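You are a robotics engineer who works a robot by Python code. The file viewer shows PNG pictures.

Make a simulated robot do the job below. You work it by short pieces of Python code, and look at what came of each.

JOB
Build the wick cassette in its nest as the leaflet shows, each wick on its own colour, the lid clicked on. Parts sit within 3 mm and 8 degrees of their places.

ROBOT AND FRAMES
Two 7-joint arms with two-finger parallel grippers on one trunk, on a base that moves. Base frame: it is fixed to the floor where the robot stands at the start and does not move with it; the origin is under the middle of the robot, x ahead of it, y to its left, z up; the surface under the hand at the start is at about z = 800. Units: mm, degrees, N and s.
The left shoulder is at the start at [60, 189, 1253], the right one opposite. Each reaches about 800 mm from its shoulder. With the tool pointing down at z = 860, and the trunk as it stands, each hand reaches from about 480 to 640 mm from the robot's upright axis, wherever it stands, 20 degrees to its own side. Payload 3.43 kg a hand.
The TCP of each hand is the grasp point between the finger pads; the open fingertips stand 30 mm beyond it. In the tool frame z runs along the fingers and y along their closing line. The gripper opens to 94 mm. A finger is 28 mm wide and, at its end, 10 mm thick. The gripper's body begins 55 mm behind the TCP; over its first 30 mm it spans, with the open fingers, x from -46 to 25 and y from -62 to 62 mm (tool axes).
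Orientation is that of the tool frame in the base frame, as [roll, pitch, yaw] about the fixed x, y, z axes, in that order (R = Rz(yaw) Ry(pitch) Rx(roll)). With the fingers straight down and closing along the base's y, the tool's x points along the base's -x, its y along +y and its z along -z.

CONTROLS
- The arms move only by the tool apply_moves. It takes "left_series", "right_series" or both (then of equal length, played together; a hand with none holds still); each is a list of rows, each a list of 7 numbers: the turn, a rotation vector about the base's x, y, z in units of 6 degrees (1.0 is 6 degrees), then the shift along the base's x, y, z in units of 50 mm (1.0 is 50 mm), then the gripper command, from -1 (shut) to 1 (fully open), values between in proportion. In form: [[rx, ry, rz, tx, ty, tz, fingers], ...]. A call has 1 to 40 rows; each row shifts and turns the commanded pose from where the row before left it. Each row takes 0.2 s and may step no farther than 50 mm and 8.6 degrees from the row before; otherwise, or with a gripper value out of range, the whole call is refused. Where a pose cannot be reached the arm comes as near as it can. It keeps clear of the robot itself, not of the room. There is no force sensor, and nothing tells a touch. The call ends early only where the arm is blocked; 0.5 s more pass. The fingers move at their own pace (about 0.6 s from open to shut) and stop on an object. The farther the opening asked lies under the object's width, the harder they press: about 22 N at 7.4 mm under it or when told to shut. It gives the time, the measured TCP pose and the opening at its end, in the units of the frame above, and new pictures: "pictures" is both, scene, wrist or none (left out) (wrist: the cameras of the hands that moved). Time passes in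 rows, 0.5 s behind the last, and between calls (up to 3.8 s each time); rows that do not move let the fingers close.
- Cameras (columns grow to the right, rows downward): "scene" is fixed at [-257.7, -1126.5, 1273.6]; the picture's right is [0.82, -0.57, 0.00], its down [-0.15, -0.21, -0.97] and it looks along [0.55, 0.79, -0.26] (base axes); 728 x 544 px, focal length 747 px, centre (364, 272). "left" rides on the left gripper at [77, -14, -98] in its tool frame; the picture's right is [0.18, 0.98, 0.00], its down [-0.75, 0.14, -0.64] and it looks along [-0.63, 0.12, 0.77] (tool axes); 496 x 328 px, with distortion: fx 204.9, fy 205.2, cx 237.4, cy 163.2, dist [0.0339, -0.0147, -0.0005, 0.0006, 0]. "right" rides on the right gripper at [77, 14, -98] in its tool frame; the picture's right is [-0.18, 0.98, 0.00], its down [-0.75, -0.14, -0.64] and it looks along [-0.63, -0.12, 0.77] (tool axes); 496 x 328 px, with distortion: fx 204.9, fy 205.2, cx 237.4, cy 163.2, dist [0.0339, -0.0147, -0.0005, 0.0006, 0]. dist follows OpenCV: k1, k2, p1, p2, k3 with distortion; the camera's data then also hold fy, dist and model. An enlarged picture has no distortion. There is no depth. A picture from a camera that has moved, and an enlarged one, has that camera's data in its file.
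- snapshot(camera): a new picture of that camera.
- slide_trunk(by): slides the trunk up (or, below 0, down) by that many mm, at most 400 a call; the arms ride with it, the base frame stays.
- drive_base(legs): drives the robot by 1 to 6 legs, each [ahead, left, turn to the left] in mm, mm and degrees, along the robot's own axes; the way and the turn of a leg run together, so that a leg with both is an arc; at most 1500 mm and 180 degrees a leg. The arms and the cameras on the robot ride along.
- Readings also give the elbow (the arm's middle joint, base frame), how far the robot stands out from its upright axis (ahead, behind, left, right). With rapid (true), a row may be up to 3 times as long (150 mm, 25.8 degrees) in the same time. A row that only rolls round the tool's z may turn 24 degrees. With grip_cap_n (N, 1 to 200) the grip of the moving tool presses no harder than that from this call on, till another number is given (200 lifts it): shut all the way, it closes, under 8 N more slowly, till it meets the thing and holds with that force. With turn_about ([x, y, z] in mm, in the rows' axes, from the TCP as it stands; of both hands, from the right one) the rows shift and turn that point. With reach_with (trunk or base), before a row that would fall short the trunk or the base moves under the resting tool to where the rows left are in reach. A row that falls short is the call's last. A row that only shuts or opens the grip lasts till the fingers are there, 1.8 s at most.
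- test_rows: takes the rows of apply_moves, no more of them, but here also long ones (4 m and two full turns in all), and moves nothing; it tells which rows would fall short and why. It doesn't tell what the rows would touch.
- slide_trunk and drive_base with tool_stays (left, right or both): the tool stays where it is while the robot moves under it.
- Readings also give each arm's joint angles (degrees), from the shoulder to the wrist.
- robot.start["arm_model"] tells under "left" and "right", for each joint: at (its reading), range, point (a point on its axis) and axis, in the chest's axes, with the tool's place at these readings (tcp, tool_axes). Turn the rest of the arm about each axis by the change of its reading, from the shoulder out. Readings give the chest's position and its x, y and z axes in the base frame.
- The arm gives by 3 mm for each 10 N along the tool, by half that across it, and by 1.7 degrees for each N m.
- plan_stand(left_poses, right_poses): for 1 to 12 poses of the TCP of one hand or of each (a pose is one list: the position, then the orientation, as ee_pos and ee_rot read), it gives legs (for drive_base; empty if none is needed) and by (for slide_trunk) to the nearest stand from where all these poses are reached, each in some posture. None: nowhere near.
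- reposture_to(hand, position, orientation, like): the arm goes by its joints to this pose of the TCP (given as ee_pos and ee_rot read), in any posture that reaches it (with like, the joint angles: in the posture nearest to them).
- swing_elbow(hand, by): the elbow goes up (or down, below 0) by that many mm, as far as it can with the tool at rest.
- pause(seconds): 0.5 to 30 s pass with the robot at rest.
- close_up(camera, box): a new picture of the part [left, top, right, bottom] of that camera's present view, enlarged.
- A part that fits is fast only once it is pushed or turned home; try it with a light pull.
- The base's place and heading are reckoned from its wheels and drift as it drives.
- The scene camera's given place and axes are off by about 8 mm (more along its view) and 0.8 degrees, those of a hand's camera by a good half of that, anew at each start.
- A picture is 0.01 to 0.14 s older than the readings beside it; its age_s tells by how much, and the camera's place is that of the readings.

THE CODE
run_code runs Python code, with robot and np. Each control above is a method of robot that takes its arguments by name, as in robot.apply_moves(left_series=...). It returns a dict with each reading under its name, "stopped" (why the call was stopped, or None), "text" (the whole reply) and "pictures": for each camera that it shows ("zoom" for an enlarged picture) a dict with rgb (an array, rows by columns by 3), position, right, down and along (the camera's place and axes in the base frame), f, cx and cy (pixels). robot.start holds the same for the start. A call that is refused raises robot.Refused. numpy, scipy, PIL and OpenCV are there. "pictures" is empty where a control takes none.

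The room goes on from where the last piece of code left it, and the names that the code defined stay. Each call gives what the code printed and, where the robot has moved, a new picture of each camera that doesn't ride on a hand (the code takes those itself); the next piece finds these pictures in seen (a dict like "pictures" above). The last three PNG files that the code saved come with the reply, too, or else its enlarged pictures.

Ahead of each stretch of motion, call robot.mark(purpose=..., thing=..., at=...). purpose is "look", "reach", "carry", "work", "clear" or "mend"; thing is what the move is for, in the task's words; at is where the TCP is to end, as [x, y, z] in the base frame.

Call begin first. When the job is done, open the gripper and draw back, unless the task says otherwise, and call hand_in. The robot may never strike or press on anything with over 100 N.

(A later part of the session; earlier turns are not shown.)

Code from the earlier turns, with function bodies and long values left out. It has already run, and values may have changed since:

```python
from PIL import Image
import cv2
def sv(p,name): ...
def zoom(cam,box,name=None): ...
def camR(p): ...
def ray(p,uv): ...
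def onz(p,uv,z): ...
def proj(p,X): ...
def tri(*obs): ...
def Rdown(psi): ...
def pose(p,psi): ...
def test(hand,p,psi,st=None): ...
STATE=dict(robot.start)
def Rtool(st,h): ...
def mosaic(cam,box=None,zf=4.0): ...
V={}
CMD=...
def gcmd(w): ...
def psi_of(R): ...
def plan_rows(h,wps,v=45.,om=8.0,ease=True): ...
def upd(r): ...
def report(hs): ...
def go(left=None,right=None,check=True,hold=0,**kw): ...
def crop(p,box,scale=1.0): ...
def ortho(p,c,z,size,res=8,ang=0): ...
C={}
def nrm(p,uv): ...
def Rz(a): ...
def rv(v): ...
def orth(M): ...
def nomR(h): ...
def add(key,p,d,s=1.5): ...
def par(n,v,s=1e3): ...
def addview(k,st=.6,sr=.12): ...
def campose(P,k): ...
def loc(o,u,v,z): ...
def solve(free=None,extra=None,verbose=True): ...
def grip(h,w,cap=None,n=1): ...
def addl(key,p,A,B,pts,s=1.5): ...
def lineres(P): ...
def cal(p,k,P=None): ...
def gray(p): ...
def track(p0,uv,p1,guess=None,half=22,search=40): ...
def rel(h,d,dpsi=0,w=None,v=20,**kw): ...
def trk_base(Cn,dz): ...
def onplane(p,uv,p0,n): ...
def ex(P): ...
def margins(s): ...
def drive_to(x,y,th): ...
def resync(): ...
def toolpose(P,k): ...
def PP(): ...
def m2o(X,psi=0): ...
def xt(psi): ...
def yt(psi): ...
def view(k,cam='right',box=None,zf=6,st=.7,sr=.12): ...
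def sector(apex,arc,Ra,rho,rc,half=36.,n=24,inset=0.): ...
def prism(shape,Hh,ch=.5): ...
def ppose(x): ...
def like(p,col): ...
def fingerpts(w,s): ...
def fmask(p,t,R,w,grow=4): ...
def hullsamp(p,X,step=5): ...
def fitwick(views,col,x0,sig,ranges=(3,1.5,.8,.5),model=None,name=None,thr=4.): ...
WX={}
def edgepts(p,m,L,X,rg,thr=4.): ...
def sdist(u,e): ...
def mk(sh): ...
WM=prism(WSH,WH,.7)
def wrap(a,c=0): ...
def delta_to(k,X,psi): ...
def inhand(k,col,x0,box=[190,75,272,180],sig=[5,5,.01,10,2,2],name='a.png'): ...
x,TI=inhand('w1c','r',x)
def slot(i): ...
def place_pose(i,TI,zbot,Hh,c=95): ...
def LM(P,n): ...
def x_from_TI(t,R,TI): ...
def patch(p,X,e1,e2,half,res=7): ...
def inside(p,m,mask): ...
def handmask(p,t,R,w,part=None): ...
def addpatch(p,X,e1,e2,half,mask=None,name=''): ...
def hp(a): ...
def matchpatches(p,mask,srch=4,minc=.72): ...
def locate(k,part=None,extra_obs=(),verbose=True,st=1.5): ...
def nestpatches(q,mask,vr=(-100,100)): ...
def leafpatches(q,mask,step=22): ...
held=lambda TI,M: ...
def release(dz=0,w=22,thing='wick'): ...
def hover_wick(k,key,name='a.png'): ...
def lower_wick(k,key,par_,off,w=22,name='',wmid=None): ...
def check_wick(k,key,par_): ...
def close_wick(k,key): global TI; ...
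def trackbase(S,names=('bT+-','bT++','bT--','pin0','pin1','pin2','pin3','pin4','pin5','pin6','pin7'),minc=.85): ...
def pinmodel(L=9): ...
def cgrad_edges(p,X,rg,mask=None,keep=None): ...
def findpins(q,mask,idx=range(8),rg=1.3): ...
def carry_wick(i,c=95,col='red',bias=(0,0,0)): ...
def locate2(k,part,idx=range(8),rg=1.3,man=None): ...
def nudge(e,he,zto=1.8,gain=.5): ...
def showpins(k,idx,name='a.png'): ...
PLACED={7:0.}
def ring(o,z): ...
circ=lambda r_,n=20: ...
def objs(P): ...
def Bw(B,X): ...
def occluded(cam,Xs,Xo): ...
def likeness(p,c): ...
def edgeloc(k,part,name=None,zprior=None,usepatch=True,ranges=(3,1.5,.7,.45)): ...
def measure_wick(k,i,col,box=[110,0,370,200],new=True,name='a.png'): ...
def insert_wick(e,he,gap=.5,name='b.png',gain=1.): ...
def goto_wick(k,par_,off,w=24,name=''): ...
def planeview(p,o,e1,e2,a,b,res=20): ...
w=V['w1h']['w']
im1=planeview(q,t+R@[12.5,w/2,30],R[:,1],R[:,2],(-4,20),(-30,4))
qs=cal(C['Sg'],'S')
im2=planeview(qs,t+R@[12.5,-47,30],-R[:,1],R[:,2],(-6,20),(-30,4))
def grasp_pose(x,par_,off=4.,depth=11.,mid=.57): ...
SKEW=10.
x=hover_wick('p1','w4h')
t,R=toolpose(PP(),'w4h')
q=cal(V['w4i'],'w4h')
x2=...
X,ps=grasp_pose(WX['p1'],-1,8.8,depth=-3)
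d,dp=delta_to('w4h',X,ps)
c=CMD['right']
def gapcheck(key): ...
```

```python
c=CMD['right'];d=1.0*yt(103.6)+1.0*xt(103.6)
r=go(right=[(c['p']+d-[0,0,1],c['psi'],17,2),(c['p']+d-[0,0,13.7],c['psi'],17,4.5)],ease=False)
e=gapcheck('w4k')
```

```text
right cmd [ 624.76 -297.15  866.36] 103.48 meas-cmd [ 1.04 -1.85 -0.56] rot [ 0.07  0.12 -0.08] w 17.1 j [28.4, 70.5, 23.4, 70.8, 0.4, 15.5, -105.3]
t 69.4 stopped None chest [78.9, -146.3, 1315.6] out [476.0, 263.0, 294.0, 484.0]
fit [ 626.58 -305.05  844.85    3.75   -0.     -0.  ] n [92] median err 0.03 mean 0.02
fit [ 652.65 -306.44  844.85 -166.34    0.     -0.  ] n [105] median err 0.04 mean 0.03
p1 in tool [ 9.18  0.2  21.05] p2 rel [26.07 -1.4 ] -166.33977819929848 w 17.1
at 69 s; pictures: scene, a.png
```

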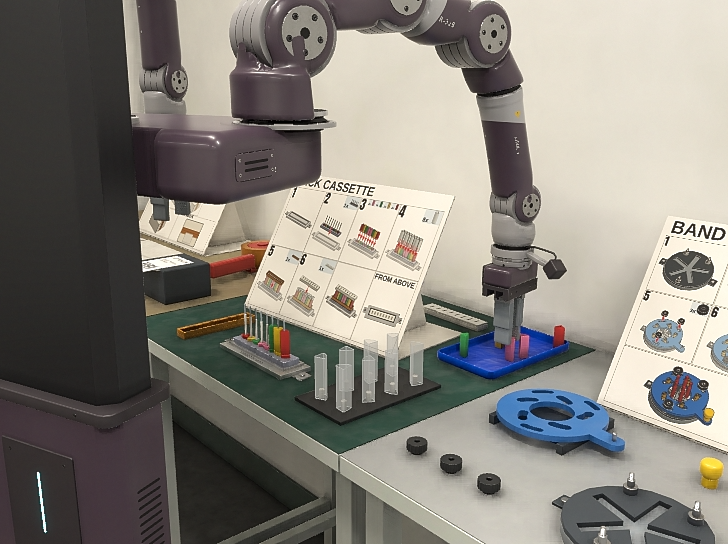

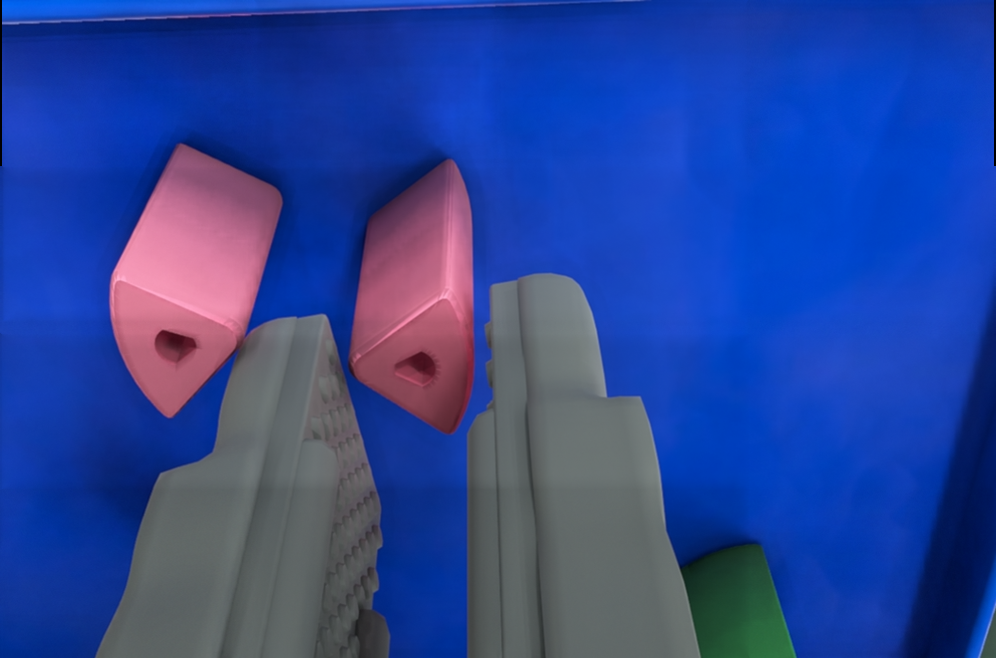

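```python
close_wick('p1','w4');SKEW=0.
if abs(TI[0][1]-.45)<.7 and abs(TI[1][0,2])<.03 and STATE['right_gripper_width']>12.5:
    r=carry_wick(4,95,'pink',bias=np.array([-.6,1.2,-1]))
    e,he,x=measure_wick('w4p',4,'p',name='c.png')
```

```text
right cmd [ 624.76 -297.15  866.36] 103.48 meas-cmd [ 1.04 -1.55 -0.36] rot [ 0.15  0.24 -0.07] w 12.9 j [28.3, 70.5, 23.3, 70.7, 0.4, 15.6, -105.3]
t 70.2 stopped None chest [78.7, -146.2, 1315.6] out [476.0, 263.0, 294.0, 484.0]
fit [ 625.98 -304.9   844.85    3.17    0.09   -0.59] n [76] median err 0.01 mean -0.00
top in tool [ 9.24  0.78 21.29] bottom [ 9.42  0.23 61.34] heading-psi -100.39019922193195
right cmd [298.54 -50.85 946.99] 105.07 meas-cmd [ 2.06 -0.55 -1.09] rot [ 0.03 -0.1  -0.17] w 12.9 j [-43.3, 42.3, 38.7, 110.6, 0.3, -11.6, -35.2]
t 74.1 stopped None chest [74.7, -145.8, 1316.2] out [328.0, 263.0, 295.0, 281.0]
base shift [-0.47  0.43  0.    0.27] n 8 med px 0.47
edgeloc [-0.09  0.18 -0.94  0.    0.02  0.13 -0.11 -0.48 -0.21] patches 4 ped0:12/0.22 shaft0:1/0.06 shaft1:4/0.14 ped3:38/0.04 ped4:26/0.15 shaft4:30/0.08 wick5:57/0.07 tip5:17/0.07 wick6:71/0.11 tip6:16/0.05 wick7:48/0.44 tip7:13/0.07 plate:105/0.16
fit [298.75 -59.6  924.14   4.73  -0.    -1.04] n [61] median err 0.04 mean 0.04
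fit [298.63 -59.64 924.57   4.73  -0.    -1.04] n [59, 80] median err 0.09 mean 0.00
BOTTOM-PIN [0.56 0.24 1.86] heading err -0.29 tilt [-0.   -1.04] top in tool [ 9.14  1.02 20.86] was [ 9.24  0.78 21.29]
at 74 s; pictures: scene, b.png, c.png
```

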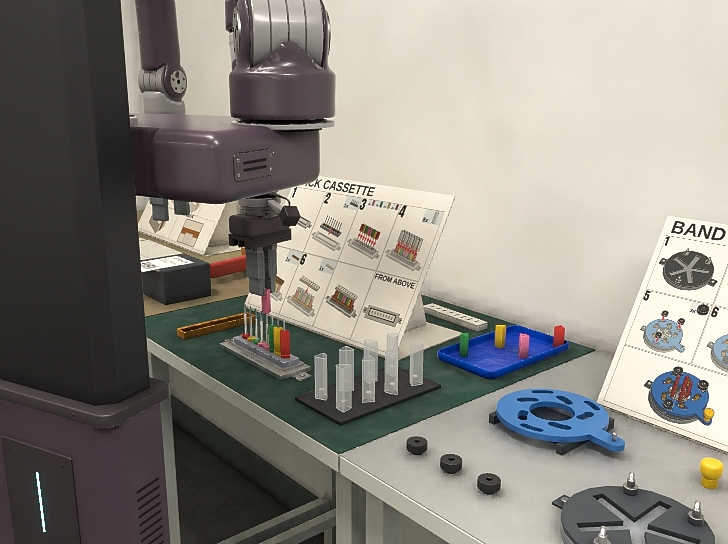

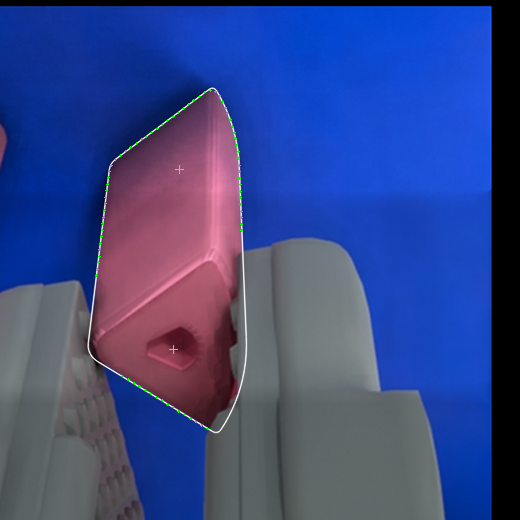

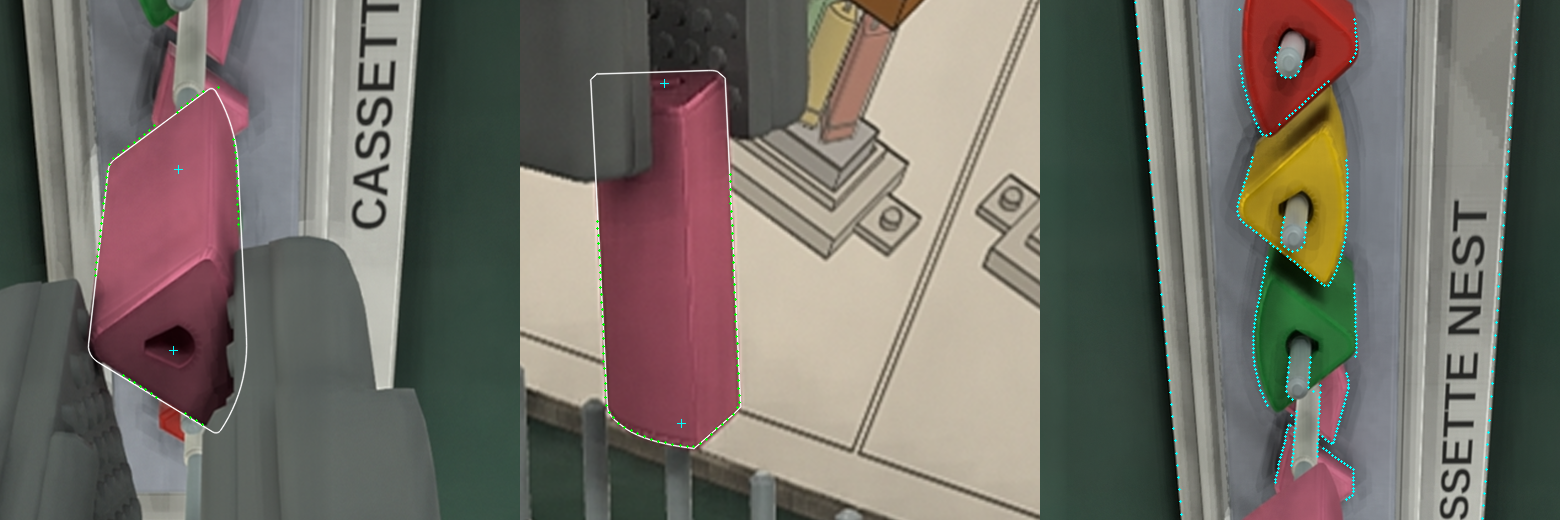

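```python
insert_wick(e,he,gain=.5,gap=.3)
```

```text
right cmd [298.26 -50.97 889.07] 105.07 meas-cmd [0.84 0.27 0.83] rot [ 0.05 -0.19 -0.17] w 12.9 j [-43.6, 53.4, 40.2, 101.0, 0.5, -14.7, -35.0]
t 76.5 stopped None chest [74.8, -145.8, 1316.3] out [338.0, 263.0, 295.0, 281.0]
at 77 s; pictures: scene, b.png, c.png
```

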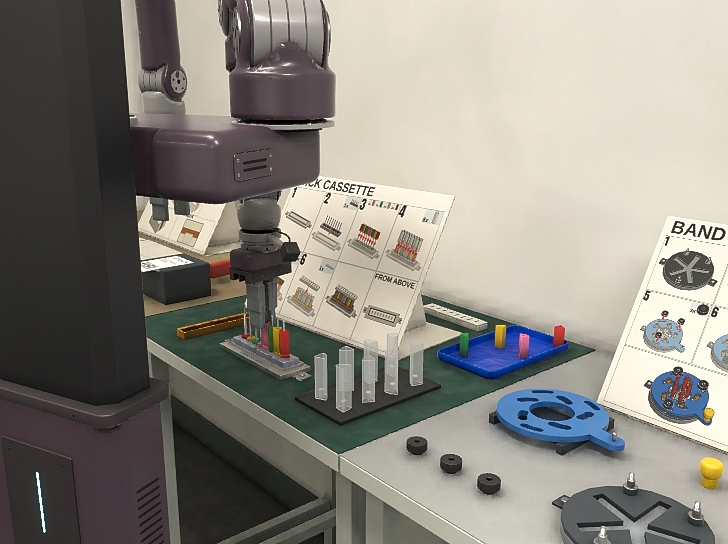

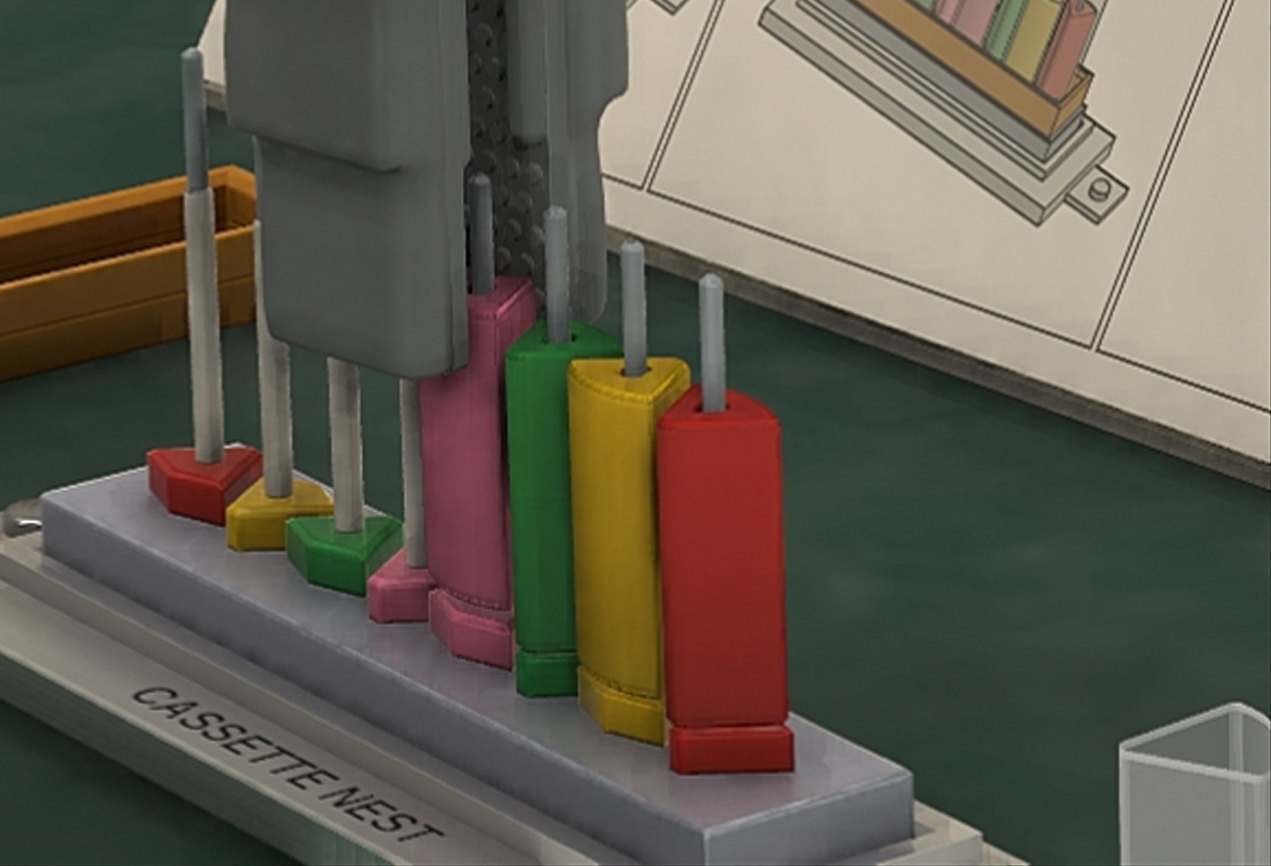

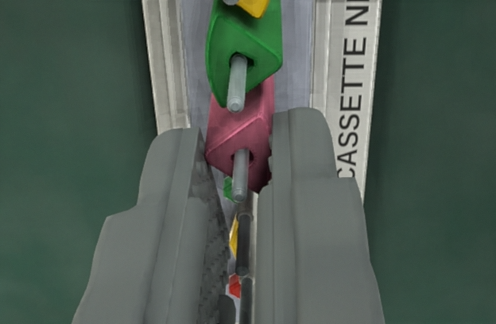

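```python
PLACED[4]=0.
release(-.6,22,'pink wick on its pin')
WX['p2']=np.array([651.79,-305.95,844.85,-166.65,0,0])
r=goto_wick('p2',1,4,name='pink')
x=hover_wick('p2','w5h')
S=mosaic('scene',[205,275,326,365],6);trackbase(S,minc=.75)
e=lower_wick('p2','w5',1,4,name='pink')
if abs(e[1])<1.1:
    close_wick('p2','w5')
    if abs(TI[0][1]+.57)<.6:
        r=carry_wick(3,95,'pink',bias=np.array([-.3,1.0,-1]))
        e,he,x=measure_wick('w5p',3,'p',name='c.png')
```

```text
right cmd [298.26 -50.97 888.47] 105.07 meas-cmd [-0.16 -1.33  0.13] rot [-0.07 -0.12 -0.17] w 22.2 j [-43.4, 53.6, 40.3, 100.9, 0.3, -14.8, -35.0]
t 78.0 stopped None chest [74.8, -145.8, 1316.3] out [339.0, 263.0, 295.0, 281.0]
right cmd [ 651.51 -304.92  892.99] 103.19 meas-cmd [-0.41 -4.48 -1.29] rot [-0.17  0.27 -0.19] w 23.8 j [29.6, 70.4, 18.0, 70.9, -0.5, 20.8, -105.3]
t 82.0 stopped None chest [78.0, -147.0, 1314.9] out [495.0, 263.0, 294.0, 504.0]
fit [ 652.07 -306.47  844.85 -166.48   -0.     -0.  ] n [127] median err 0.05 mean -0.04
in tool [-0.42 -2.76 46.99]
base shift [-0.32  1.    0.    0.22] n 11 med px 0.33
right cmd [ 652.41 -300.27  864.98] 103.55 meas-cmd [ 1.09 -3.13 -2.28] rot [ 0.05  0.22 -0.14] w 21.6 j [28.8, 76.1, 17.2, 66.0, 0.2, 20.9, -105.5]
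t 83.3 stopped None chest [78.0, -147.0, 1314.9] out [499.0, 263.0, 294.0, 500.0]
fit [ 652.77 -305.85  844.85 -166.36   -0.     -0.  ] n [120] median err 0.05 mean -0.00
MID IN TOOL [ 5.7   0.93 19.1 ] yaw 0.07
right cmd [ 652.41 -300.27  864.98] 103.55 meas-cmd [ 0.79 -3.03 -2.48] rot [-0.22  0.05 -0.35] w 13.4 j [28.7, 75.9, 17.4, 66.2, -0.4, 20.4, -104.8]
t 84.3 stopped None chest [78.0, -146.9, 1314.9] out [498.0, 263.0, 294.0, 499.0]
fit [ 653.02 -306.74  844.85 -167.58   -0.22    0.02] n [62] median err 0.01 mean -0.01
top in tool [ 6.38 -0.45 17.89] bottom [ 6.39 -0.47 57.94] heading-psi 89.05302928871015
right cmd [298.04 -36.26 943.58] 95.97 meas-cmd [ 0.56 -1.54 -0.98] rot [-0.11  0.09 -0.27] w 13.4 j [-44.5, 42.6, 39.3, 106.9, -0.3, -8.8, -24.2]
t 88.7 stopped None chest [75.9, -145.1, 1316.2] out [329.0, 263.0, 295.0, 281.0]
base shift [-0.39  0.91  0.    0.33] n 8 med px 0.31
edgeloc [-0.12  0.44 -1.41  0.03 -0.    0.16 -0.08 -0.49 -0.24] patches 8 ped2:27/0.17 shaft2:12/0.13 ped3:29/0.13 shaft3:25/0.11 wick4:47/0.30 tip4:15/0.02 wick5:62/0.25 tip5:19/0.03 wick6:80/0.15 tip6:15/0.05 wick7:14/0.40 plate:117/0.33
fit [ 297.25  -42.52  923.64 -175.47    0.28   -0.06] n [62] median err 0.02 mean 0.01
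fit [ 297.12  -42.32  923.44 -175.47    0.28   -0.06] n [62, 75] median err 0.11 mean 0.00
BOTTOM-PIN [-0.24  0.31  0.74] heading err -0.53 tilt [ 0.28 -0.06] top in tool [ 6.23 -0.26 18.08] was [ 6.38 -0.45 17.89]
at 89 s; pictures: scene, a.png, b.png, c.png
```

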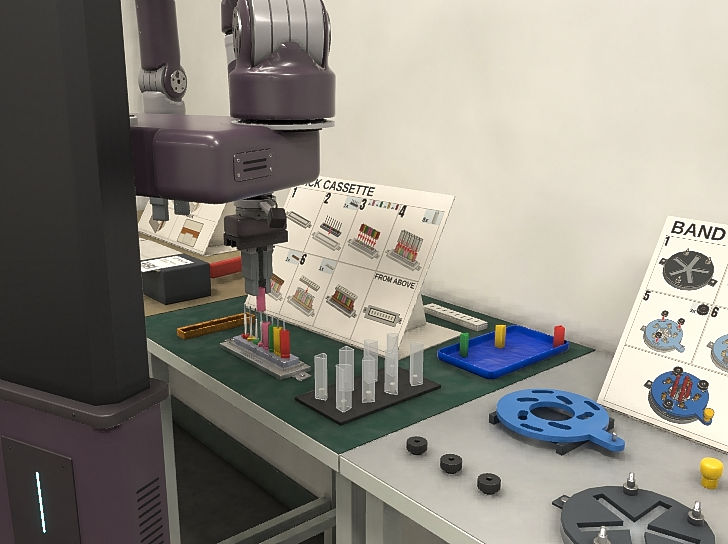

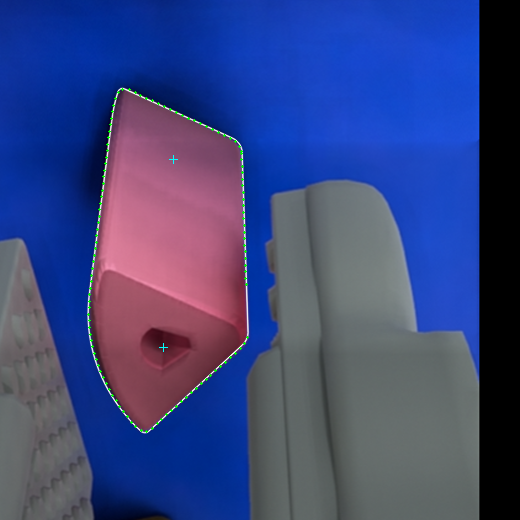

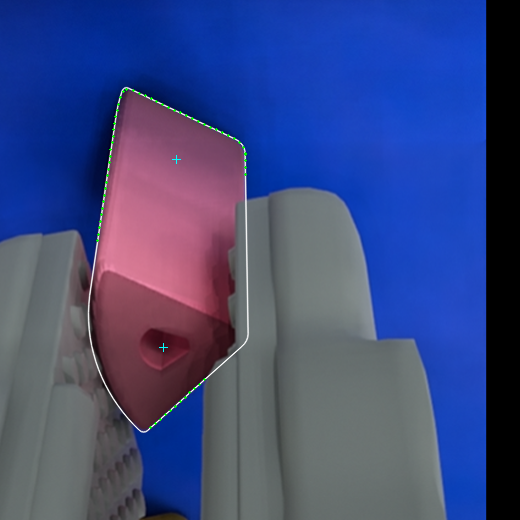

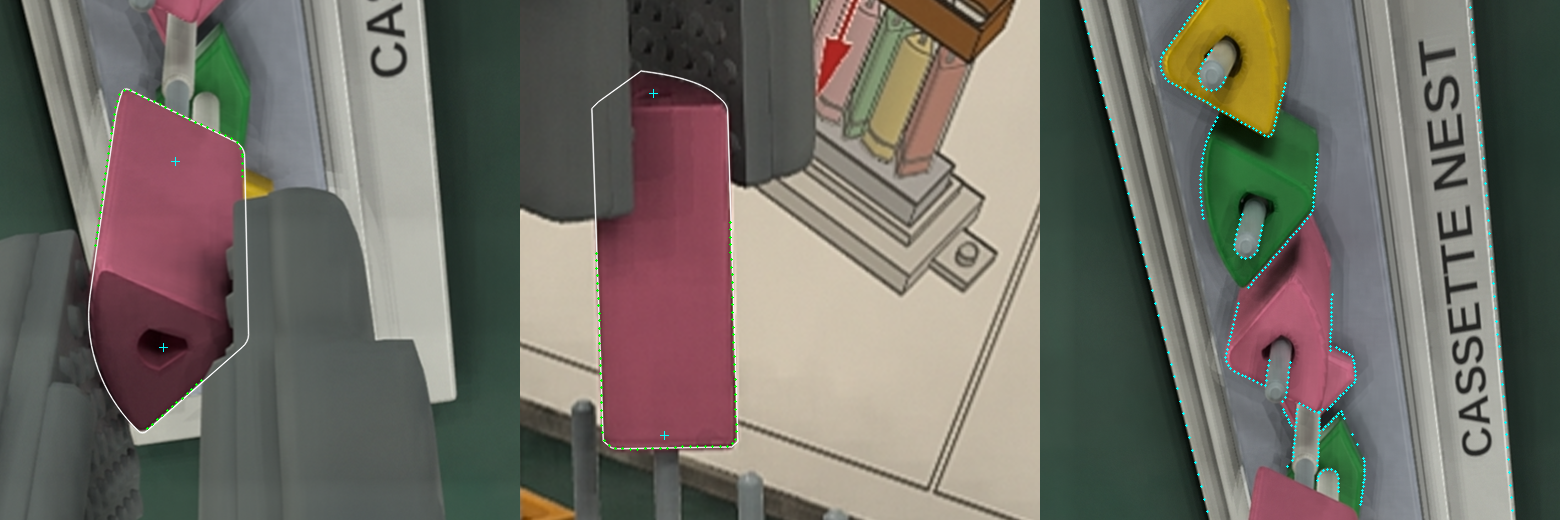

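```python
def insert_wick(e,he,gap=.3,name='b.png',gain=1.,drift=(.6,-.2)):
    c=CMD['right'];d=np.r_[-e[:2]*gain,0];p=c['p']+d;ps=c['psi']-(he if abs(he)>.7 else 0);z=e[2];dr=np.r_[drift,0]
    go(right=[(p-[0,0,.1],ps,0,max(.5,np.linalg.norm(d))),(p-[0,0,z+4],ps,0,3.2),(p+dr*.5-[0,0,z+15],ps,0,7),(p+dr-[0,0,z+22],ps,0,4.5),(p+dr-[0,0,z+50],ps,0,11),(p+dr-[0,0,z+56.35-gap],ps,0,5)],ease=False)
    S=mosaic('scene',[205,275,326,365],6);sv(crop(S,[150,150,728,544],2.2),name);trackbase(S,minc=.75)
insert_wick(e,he)
```

```text
right cmd [298.87 -36.77 886.8 ] 95.97 meas-cmd [ 1.23 -2.13 -1.9 ] rot [-0.21  0.08 -0.27] w 13.4 j [-44.1, 56.0, 37.5, 99.2, -0.1, -12.6, -24.8]
t 91.0 stopped None chest [75.4, -143.9, 1317.7] out [338.0, 263.0, 295.0, 280.0]
base shift [ 0.19 -0.57  0.    0.11] n 7 med px 0.43
at 91 s; pictures: scene, b.png
```

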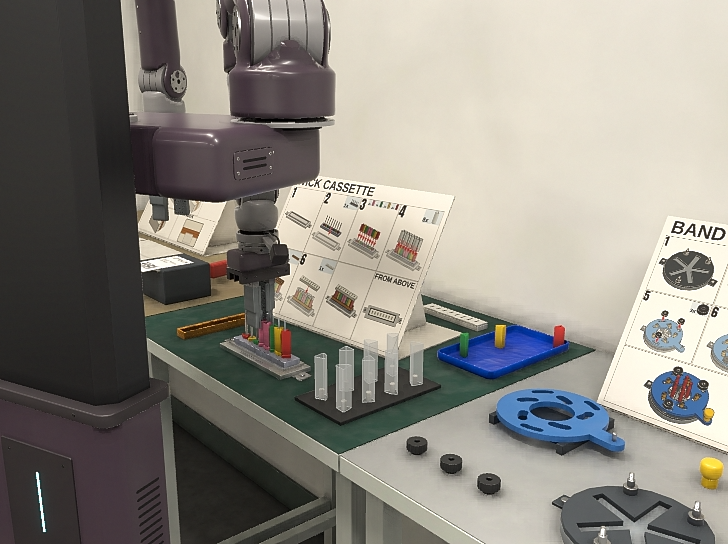

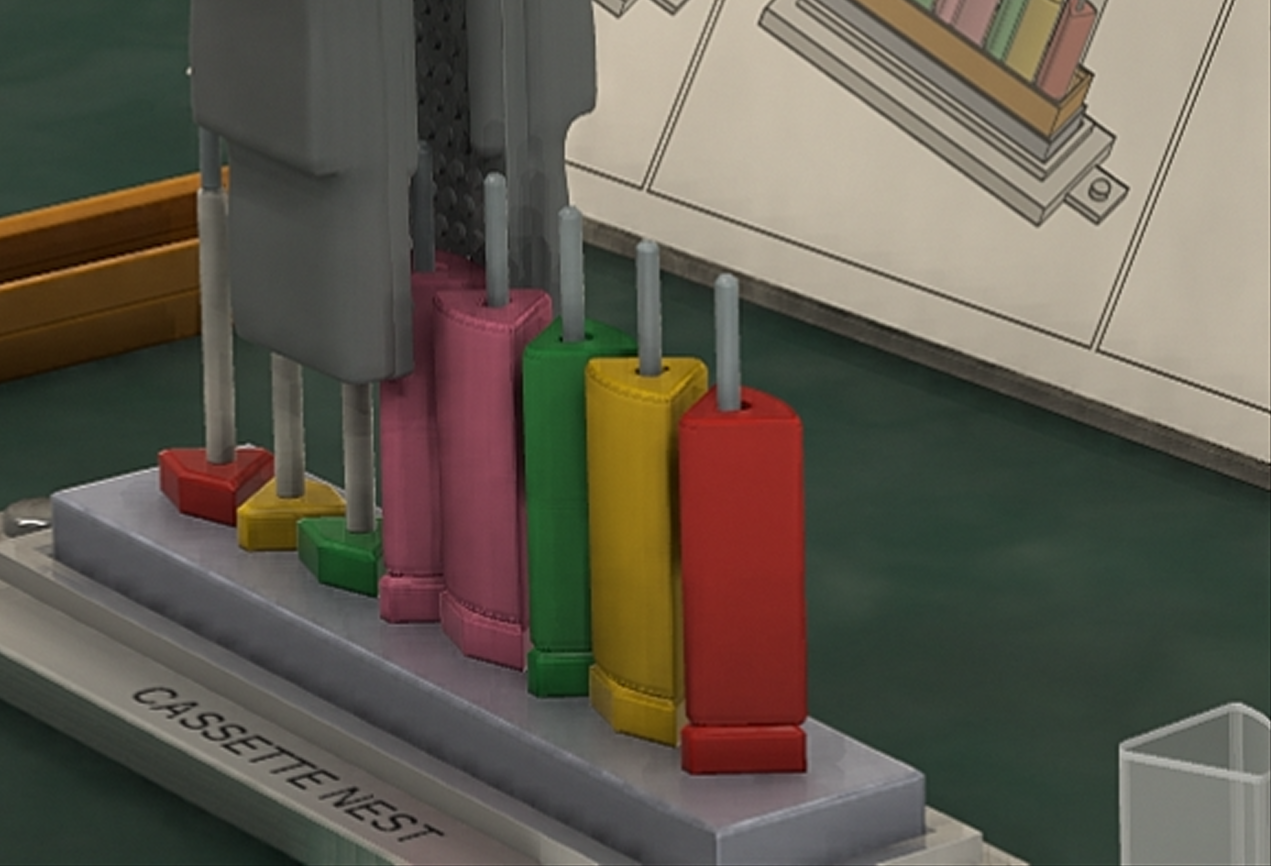

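```python
PLACED[3]=0.
release(-.3,22,'pink wick on its pin')
r=goto_wick('g1',1,-2,name='green')
x=hover_wick('g1','w6h')
S=mosaic('scene',[205,275,326,365],6);trackbase(S,minc=.75)
e=lower_wick('g1','w6',1,-2,name='green')
if abs(e[1])<1.2:
    close_wick('g1','w6')
    if abs(TI[0][1]+.57)<.6:
        r=carry_wick(2,-85,'green',bias=np.array([-.8,2.0,0]))
        e,he,x=measure_wick('w6p',2,'g',name='c.png')
```

```text
right cmd [298.87 -36.77 886.5 ] 95.97 meas-cmd [ 1.53 -3.03 -2.  ] rot [-0.21  0.08 -0.27] w 22.2 j [-44.0, 56.1, 37.5, 99.1, 0.0, -12.5, -24.9]
t 91.9 stopped None chest [75.6, -143.9, 1317.6] out [339.0, 263.0, 295.0, 281.0]
right cmd [ 573.84 -248.75  892.99] 35.33 meas-cmd [ 2.06 -0.65 -2.29] rot [ 0.06 -0.08 -0.23] w 24.4 j [21.0, 57.8, 31.4, 83.6, 0.1, 7.0, -29.4]
t 95.7 stopped None chest [77.8, -146.2, 1308.5] out [448.0, 263.0, 294.0, 370.0]
fit [ 574.25 -244.69  844.85  123.3    -0.     -0.  ] n [107] median err 0.06 mean 0.06
in tool [-1.56  2.13 46.13]
base shift [ 0.1  -0.34  0.    0.15] n 11 med px 0.27
right cmd [ 571.97 -246.68  865.86] 33.37 meas-cmd [ 2.83 -1.42 -1.06] rot [ 0.03  0.14 -0.07] w 21.9 j [20.6, 62.9, 31.2, 79.6, 0.3, 6.3, -27.4]
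t 97.5 stopped None chest [77.8, -146.2, 1308.5] out [447.0, 263.0, 294.0, 367.0]
fit [ 575.89 -245.53  844.85  123.61   -0.     -0.  ] n [129] median err 0.05 mean 0.04
MID IN TOOL [-3.   -0.41 20.03] yaw 0.15
right cmd [ 571.97 -246.68  865.86] 33.37 meas-cmd [ 2.13 -2.02 -2.56] rot [0.   0.36 0.03] w 13.4 j [20.6, 62.9, 31.3, 79.6, 0.3, 6.5, -27.4]
t 98.6 stopped None chest [77.8, -146.2, 1308.5] out [446.0, 263.0, 294.0, 367.0]
fit [ 573.78 -244.69  844.85  123.45    0.06   -0.75] n [49] median err 0.01 mean -0.01
top in tool [-2.03 -0.33 18.97] bottom [-2.7  -0.72 59.02] heading-psi 89.8849348163435
right cmd [298.11 -23.15 945.66] -84.93 meas-cmd [-0.51 -1.45 -0.56] rot [-0.18 -0.22 -0.07] w 13.3 j [-45.6, 30.3, 56.4, 93.3, 88.1, -0.2, 69.3]
t 103.7 stopped None chest [75.2, -144.1, 1310.2] out [319.0, 263.0, 295.0, 281.0]
base shift [ 0.08 -0.34  0.    0.21] n 9 med px 0.20
edgeloc [-0.63  0.1  -0.24 -0.01 -0.03  0.08  0.15  0.07 -0.2 ] patches 4 ped0:76/0.12 shaft0:38/0.06 ped1:46/0.08 shaft1:28/0.10 ped2:34/0.16 shaft2:50/0.10 wick3:1/0.41 plate:108/0.18
fit [295.77 -24.9  925.27   4.37  -1.28   0.44] n [48] median err 0.02 mean -0.01
fit [295.59 -24.74 925.37   4.37  -1.28   0.44] n [47, 73] median err 0.08 mean 0.05
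BOTTOM-PIN [-1.35  0.48  2.67] heading err -0.60 tilt [-1.28  0.44] top in tool [-1.85 -0.35 18.88] was [-2.03 -0.33 18.97]
at 104 s; pictures: scene, a.png, b.png, c.png
```

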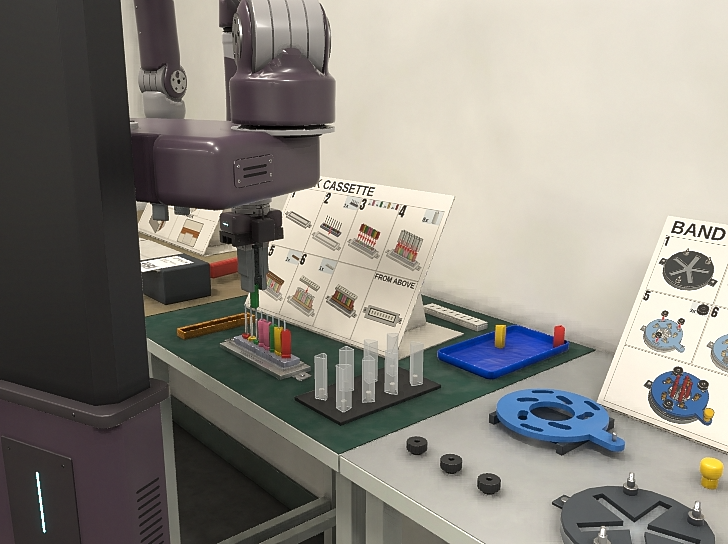

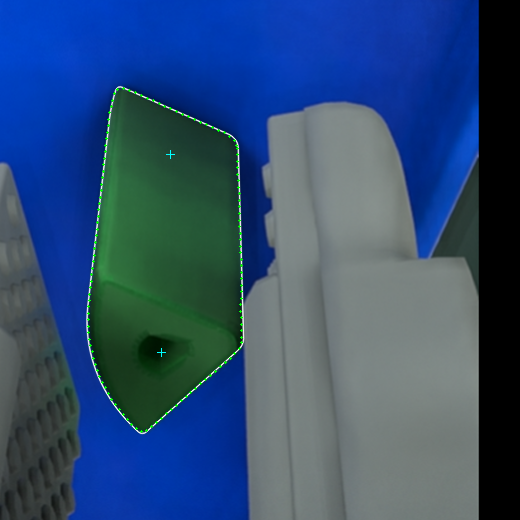

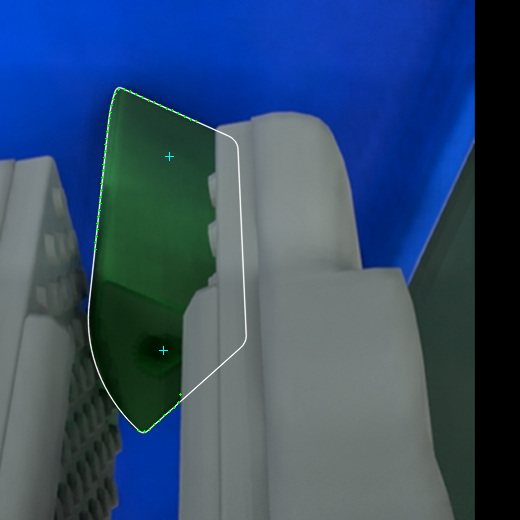

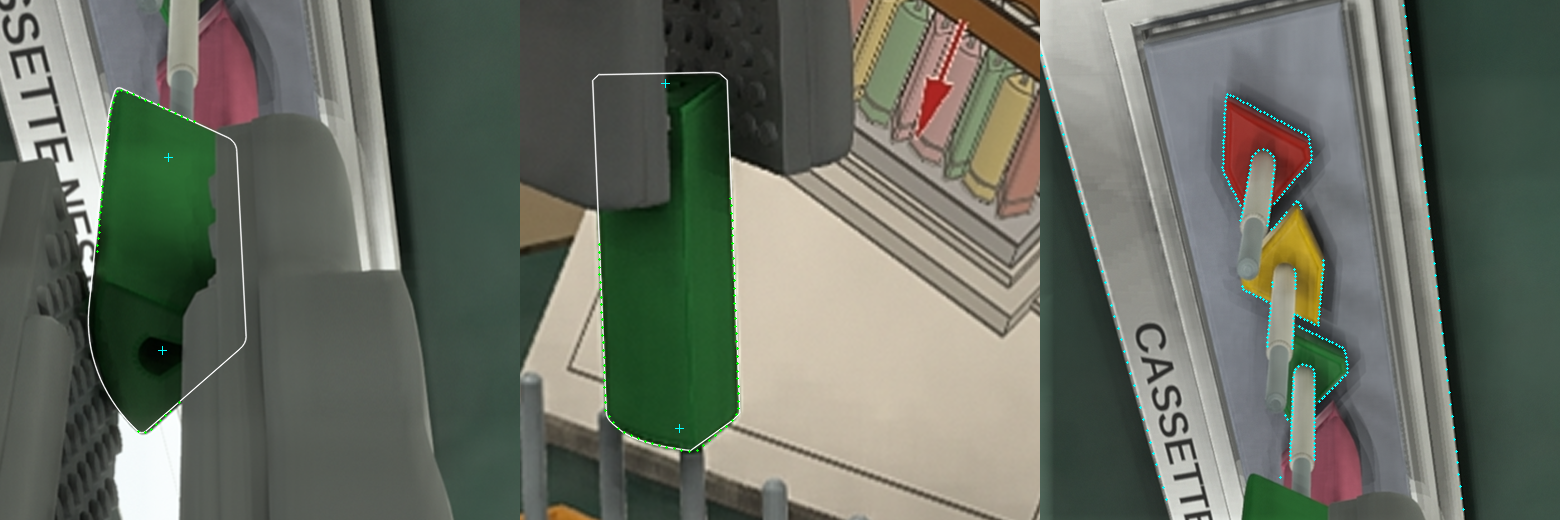

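```python
r=nudge(e,he,1.5,.2)
e,he,x=measure_wick('w6q',2,'g',name='c.png')
```

```text
right cmd [299.64 -23.7  944.5 ] -84.93 meas-cmd [ 1.16 -0.7  -0.8 ] rot [-0.18 -0.22 -0.07] w 13.3 j [-45.1, 30.6, 56.5, 92.9, 87.8, -0.1, 69.1]
t 104.3 stopped None chest [75.3, -144.2, 1310.2] out [321.0, 263.0, 295.0, 281.0]
base shift [ 0.07 -0.35  0.    0.22] n 9 med px 0.21
edgeloc [-1.13  0.12 -0.87 -0.   -0.01  0.07  0.16  0.09 -0.19] patches 4 ped0:76/0.12 shaft0:37/0.08 ped1:42/0.07 shaft1:25/0.09 ped2:36/0.14 shaft2:50/0.10 plate:108/0.22
fit [297.63 -25.76 923.73   4.46  -1.28   0.39] n [48] median err 0.02 mean 0.00
fit [297.55 -25.94 923.3    4.46  -1.28   0.39] n [46, 74] median err 0.05 mean 0.02
BOTTOM-PIN [ 0.65 -0.74  0.61] heading err -0.52 tilt [-1.28  0.39] top in tool [-2.19 -0.33 19.4 ] was [-2.03 -0.33 18.97]
at 104 s; pictures: scene, c.png
```

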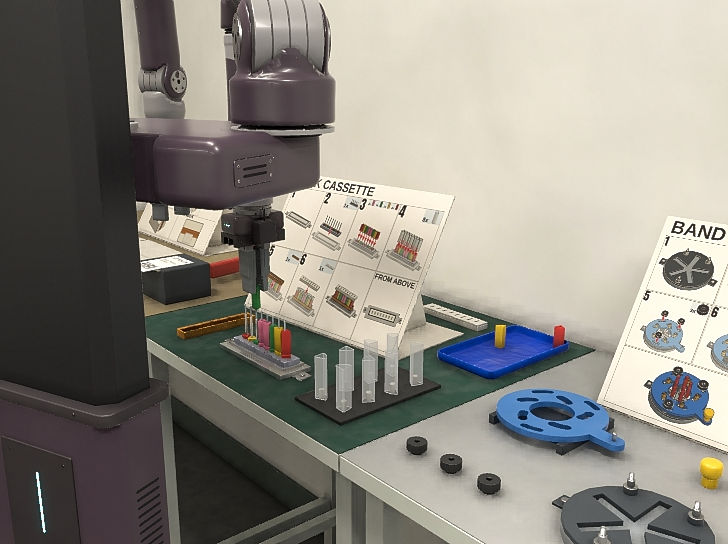

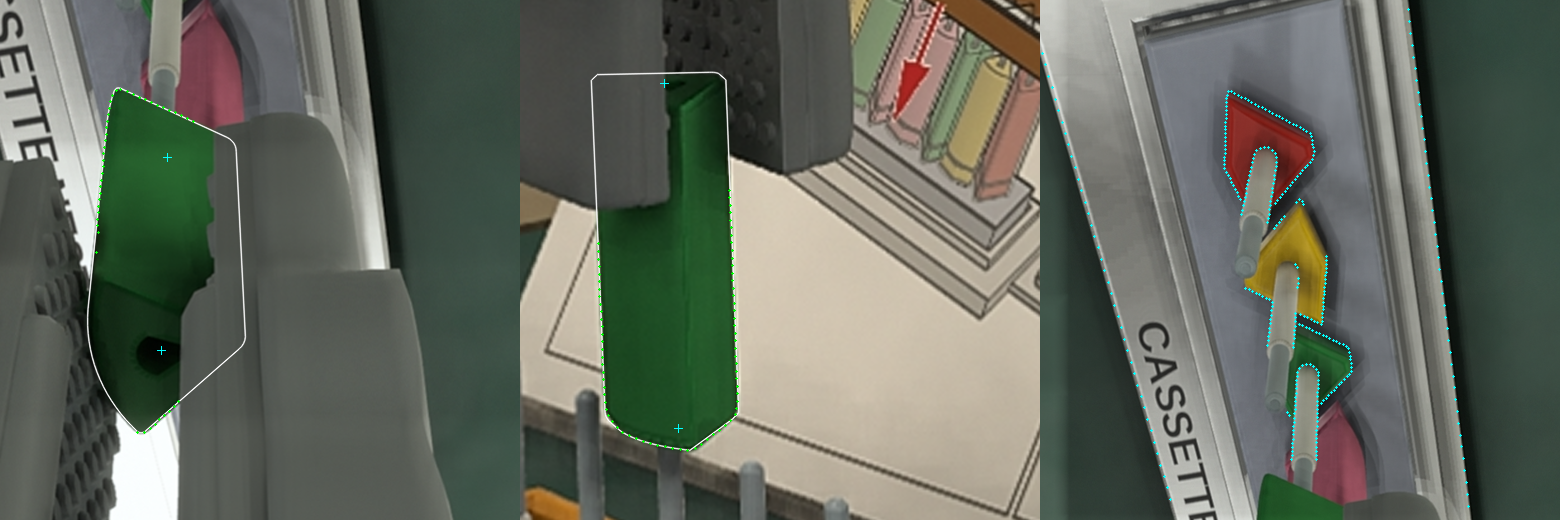

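```python
c=CMD['right'];p=c['p']+[-.7,.5,0]
r=go(right=[(p,c['psi'],0,1),(p-[0,0,5],c['psi'],0,2.6),(p-[0,0,14.6],c['psi'],0,5)],ease=False)
e,he,x=measure_wick('w6r',2,'g',name='c.png')
```

```text
right cmd [298.94 -23.2  929.9 ] -84.93 meas-cmd [ 0.46 -2.3  -2.2 ] rot [-0.08 -0.21 -0.07] w 13.3 j [-45.1, 31.1, 61.1, 87.9, 87.7, -0.1, 69.1]
t 105.7 stopped None chest [75.2, -144.1, 1310.2] out [320.0, 263.0, 295.0, 281.0]
base shift [ 0.18 -0.34  0.    0.07] n 8 med px 0.23
edgeloc [-0.76  0.5  -1.05 -0.   -0.04  0.04  0.06 -0.   -0.14] patches 4 ped0:74/0.11 shaft0:39/0.07 ped1:38/0.03 shaft1:35/0.08 ped2:35/0.16 shaft2:43/0.09 plate:102/0.26
fit [297.64 -26.37 908.93   4.29  -1.16   0.48] n [50] median err 0.02 mean -0.00
fit [297.44 -26.38 908.66   4.29  -1.16   0.48] n [48, 71] median err 0.11 mean 0.05
BOTTOM-PIN [  0.43  -1.01 -14.03] heading err -0.61 tilt [-1.16  0.48] top in tool [-2.03 -0.39 19.24] was [-2.03 -0.33 18.97]
at 106 s; pictures: scene, c.png
```

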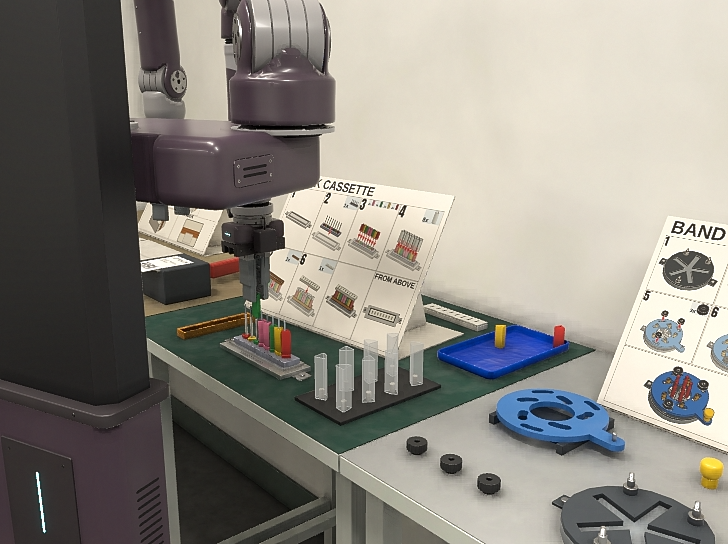

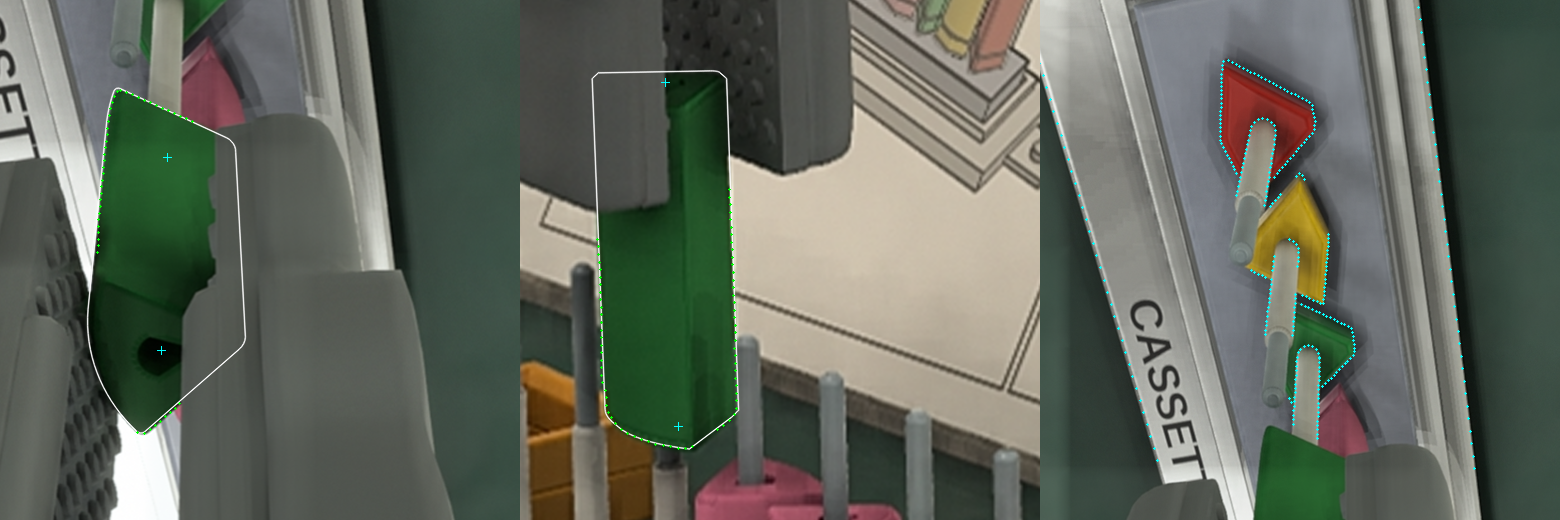

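```python
c=CMD['right'];p=c['p']+[-.4,.9,0]
r=go(right=[(p-[0,0,.5],c['psi'],0,1.2),(p-[0,0,8],c['psi'],0,3.7),(p-[0,0,36],c['psi'],0,10),(p-[0,0,42.],c['psi'],0,5)],ease=False)
S=mosaic('scene',[205,275,326,365],6);sv(crop(S,[150,150,728,544],2.2),'b.png');trackbase(S,minc=.75)
```

```text
right cmd [298.54 -22.3  887.9 ] -84.93 meas-cmd [ 0.66 -1.7  -1.6 ] rot [-0.18 -0.22 -0.07] w 13.4 j [-45.5, 37.5, 66.9, 75.7, 87.7, -0.2, 69.5]
t 107.3 stopped None chest [75.2, -144.2, 1310.3] out [320.0, 263.0, 295.0, 281.0]
base shift [ 0.05 -0.35  0.    0.18] n 7 med px 0.31
at 107 s; pictures: scene, b.png
```

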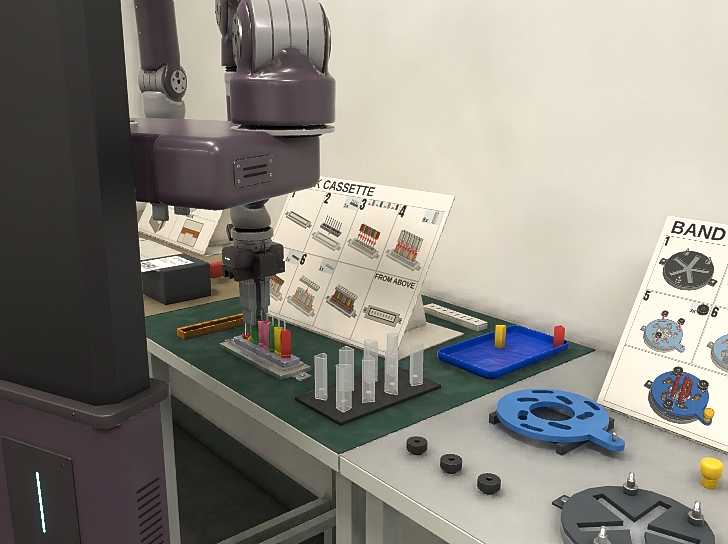

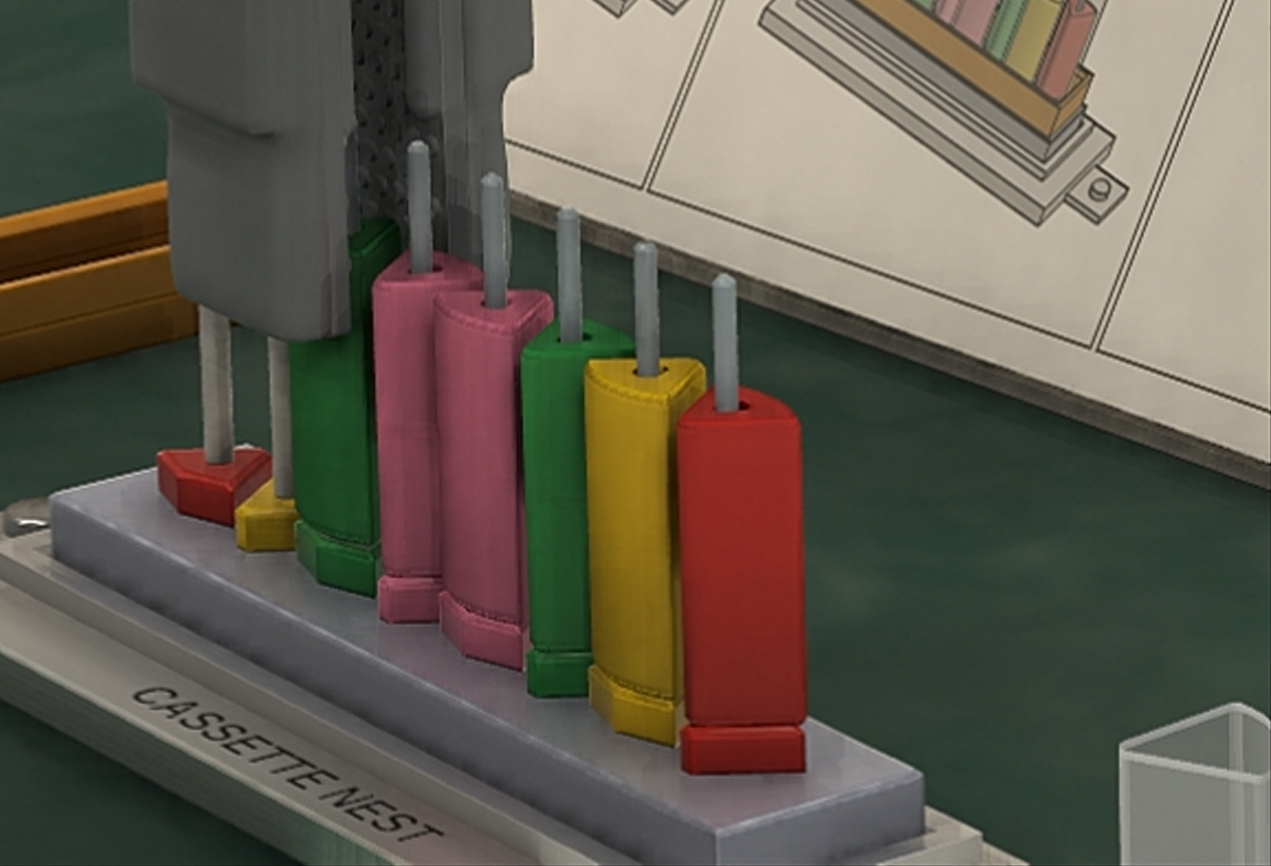

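```python
PLACED[2]=0.
release(-.4,22,'green wick on its pin')
r=goto_wick('y1',1,4,name='yellow')
x=hover_wick('y1','w7h')
S=mosaic('scene',[205,275,326,365],6);trackbase(S,minc=.75)
e=lower_wick('y1','w7',1,4,name='yellow')
if abs(e[1])<1.2:
    close_wick('y1','w7')
    if abs(TI[0][1]+.57)<.6:
        r=carry_wick(1,95,'yellow',bias=np.array([-.3,1.0,0]))
        e,he,x=measure_wick('w7p',1,'y',name='c.png')
```

```text
right cmd [298.54 -22.3  887.5 ] -84.93 meas-cmd [ 1.06 -2.   -1.5 ] rot [-0.18 -0.22 -0.07] w 22.5 j [-45.3, 37.5, 67.0, 75.6, 87.7, -0.2, 69.4]
t 108.1 stopped None chest [75.3, -144.1, 1310.2] out [321.0, 263.0, 295.0, 281.0]
right cmd [ 652.89 -252.29  892.99] 143.83 meas-cmd [ 1.61 -4.31 -1.49] rot [-0.14 -0.02 -0.13] w 23.5 j [22.7, 57.3, 48.0, 45.5, -0.1, 29.1, -139.6]
t 115.5 stopped None chest [78.1, -146.5, 1305.5] out [521.0, 263.0, 294.0, 460.0]
fit [ 655.64 -251.32  844.82 -124.9     0.     -0.  ] n [127] median err 0.04 mean -0.02
in tool [ 0.63 -3.92 47.05]
base shift [ 0.06 -0.18  0.    0.2 ] n 11 med px 0.28
right cmd [ 652.14 -247.79  864.93] 145.07 meas-cmd [ 1.86 -1.81 -0.93] rot [-0.02  0.14 -0.07] w 22.5 j [22.0, 63.7, 46.0, 41.9, -0.1, 28.5, -140.0]
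t 116.8 stopped None chest [78.1, -146.5, 1305.5] out [523.0, 263.0, 294.0, 454.0]
fit [ 656.53 -251.96  844.82 -124.91    0.     -0.  ] n [127] median err 0.06 mean 0.05
MID IN TOOL [ 5.49  0.63 18.89] yaw -0.07
right cmd [ 652.14 -247.79  864.93] 145.07 meas-cmd [ 1.46 -1.91 -1.03] rot [-0.05  0.28 -0.07] w 13.3 j [22.0, 63.8, 45.8, 41.9, -0.1, 28.7, -140.1]
t 117.7 stopped None chest [78.1, -146.5, 1305.5] out [523.0, 263.0, 294.0, 454.0]
fit [ 655.78 -249.89  844.82 -125.01   -0.26   -0.48] n [62] median err 0.02 mean -0.01
top in tool [ 5.03 -0.71 19.23] bottom [ 5.54 -0.9  59.28] heading-psi 89.8274114674374
right cmd [295.18  -4.32 945.92] 95.17 meas-cmd [ 1.82 -2.18 -0.82] rot [-0.11  0.09  0.43] w 13.2 j [-46.6, 19.7, 74.6, 75.4, 0.7, 10.4, -22.8]
t 121.9 stopped None chest [77.1, -143.8, 1307.2] out [317.0, 263.0, 295.0, 281.0]
base shift [ 0.03 -0.31  0.    0.2 ] n 9 med px 0.21
edgeloc [-0.6   0.19 -0.5   0.05  0.05  0.05  0.06 -0.3  -0.14] patches 7 ped0:32/0.10 shaft0:9/0.06 ped1:27/0.18 shaft1:19/0.15 wick2:62/0.14 tip2:15/0.10 wick3:74/0.36 tip3:17/0.09 wick4:45/0.13 tip4:14/0.13 wick5:28/0.11 plate:103/0.12
fit [ 295.81  -10.59  925.86 -174.76   -0.58   -0.14] n [62] median err 0.02 mean 0.00
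fit [ 295.36  -11.08  927.64 -174.76   -0.58   -0.14] n [55, 71] median err 0.11 mean 0.01
BOTTOM-PIN [ 0.49 -2.02  4.93] heading err 0.21 tilt [-0.58 -0.14] top in tool [ 5.37 -0.18 17.45] was [ 5.03 -0.71 19.23]
at 122 s; pictures: scene, a.png, b.png, c.png
```

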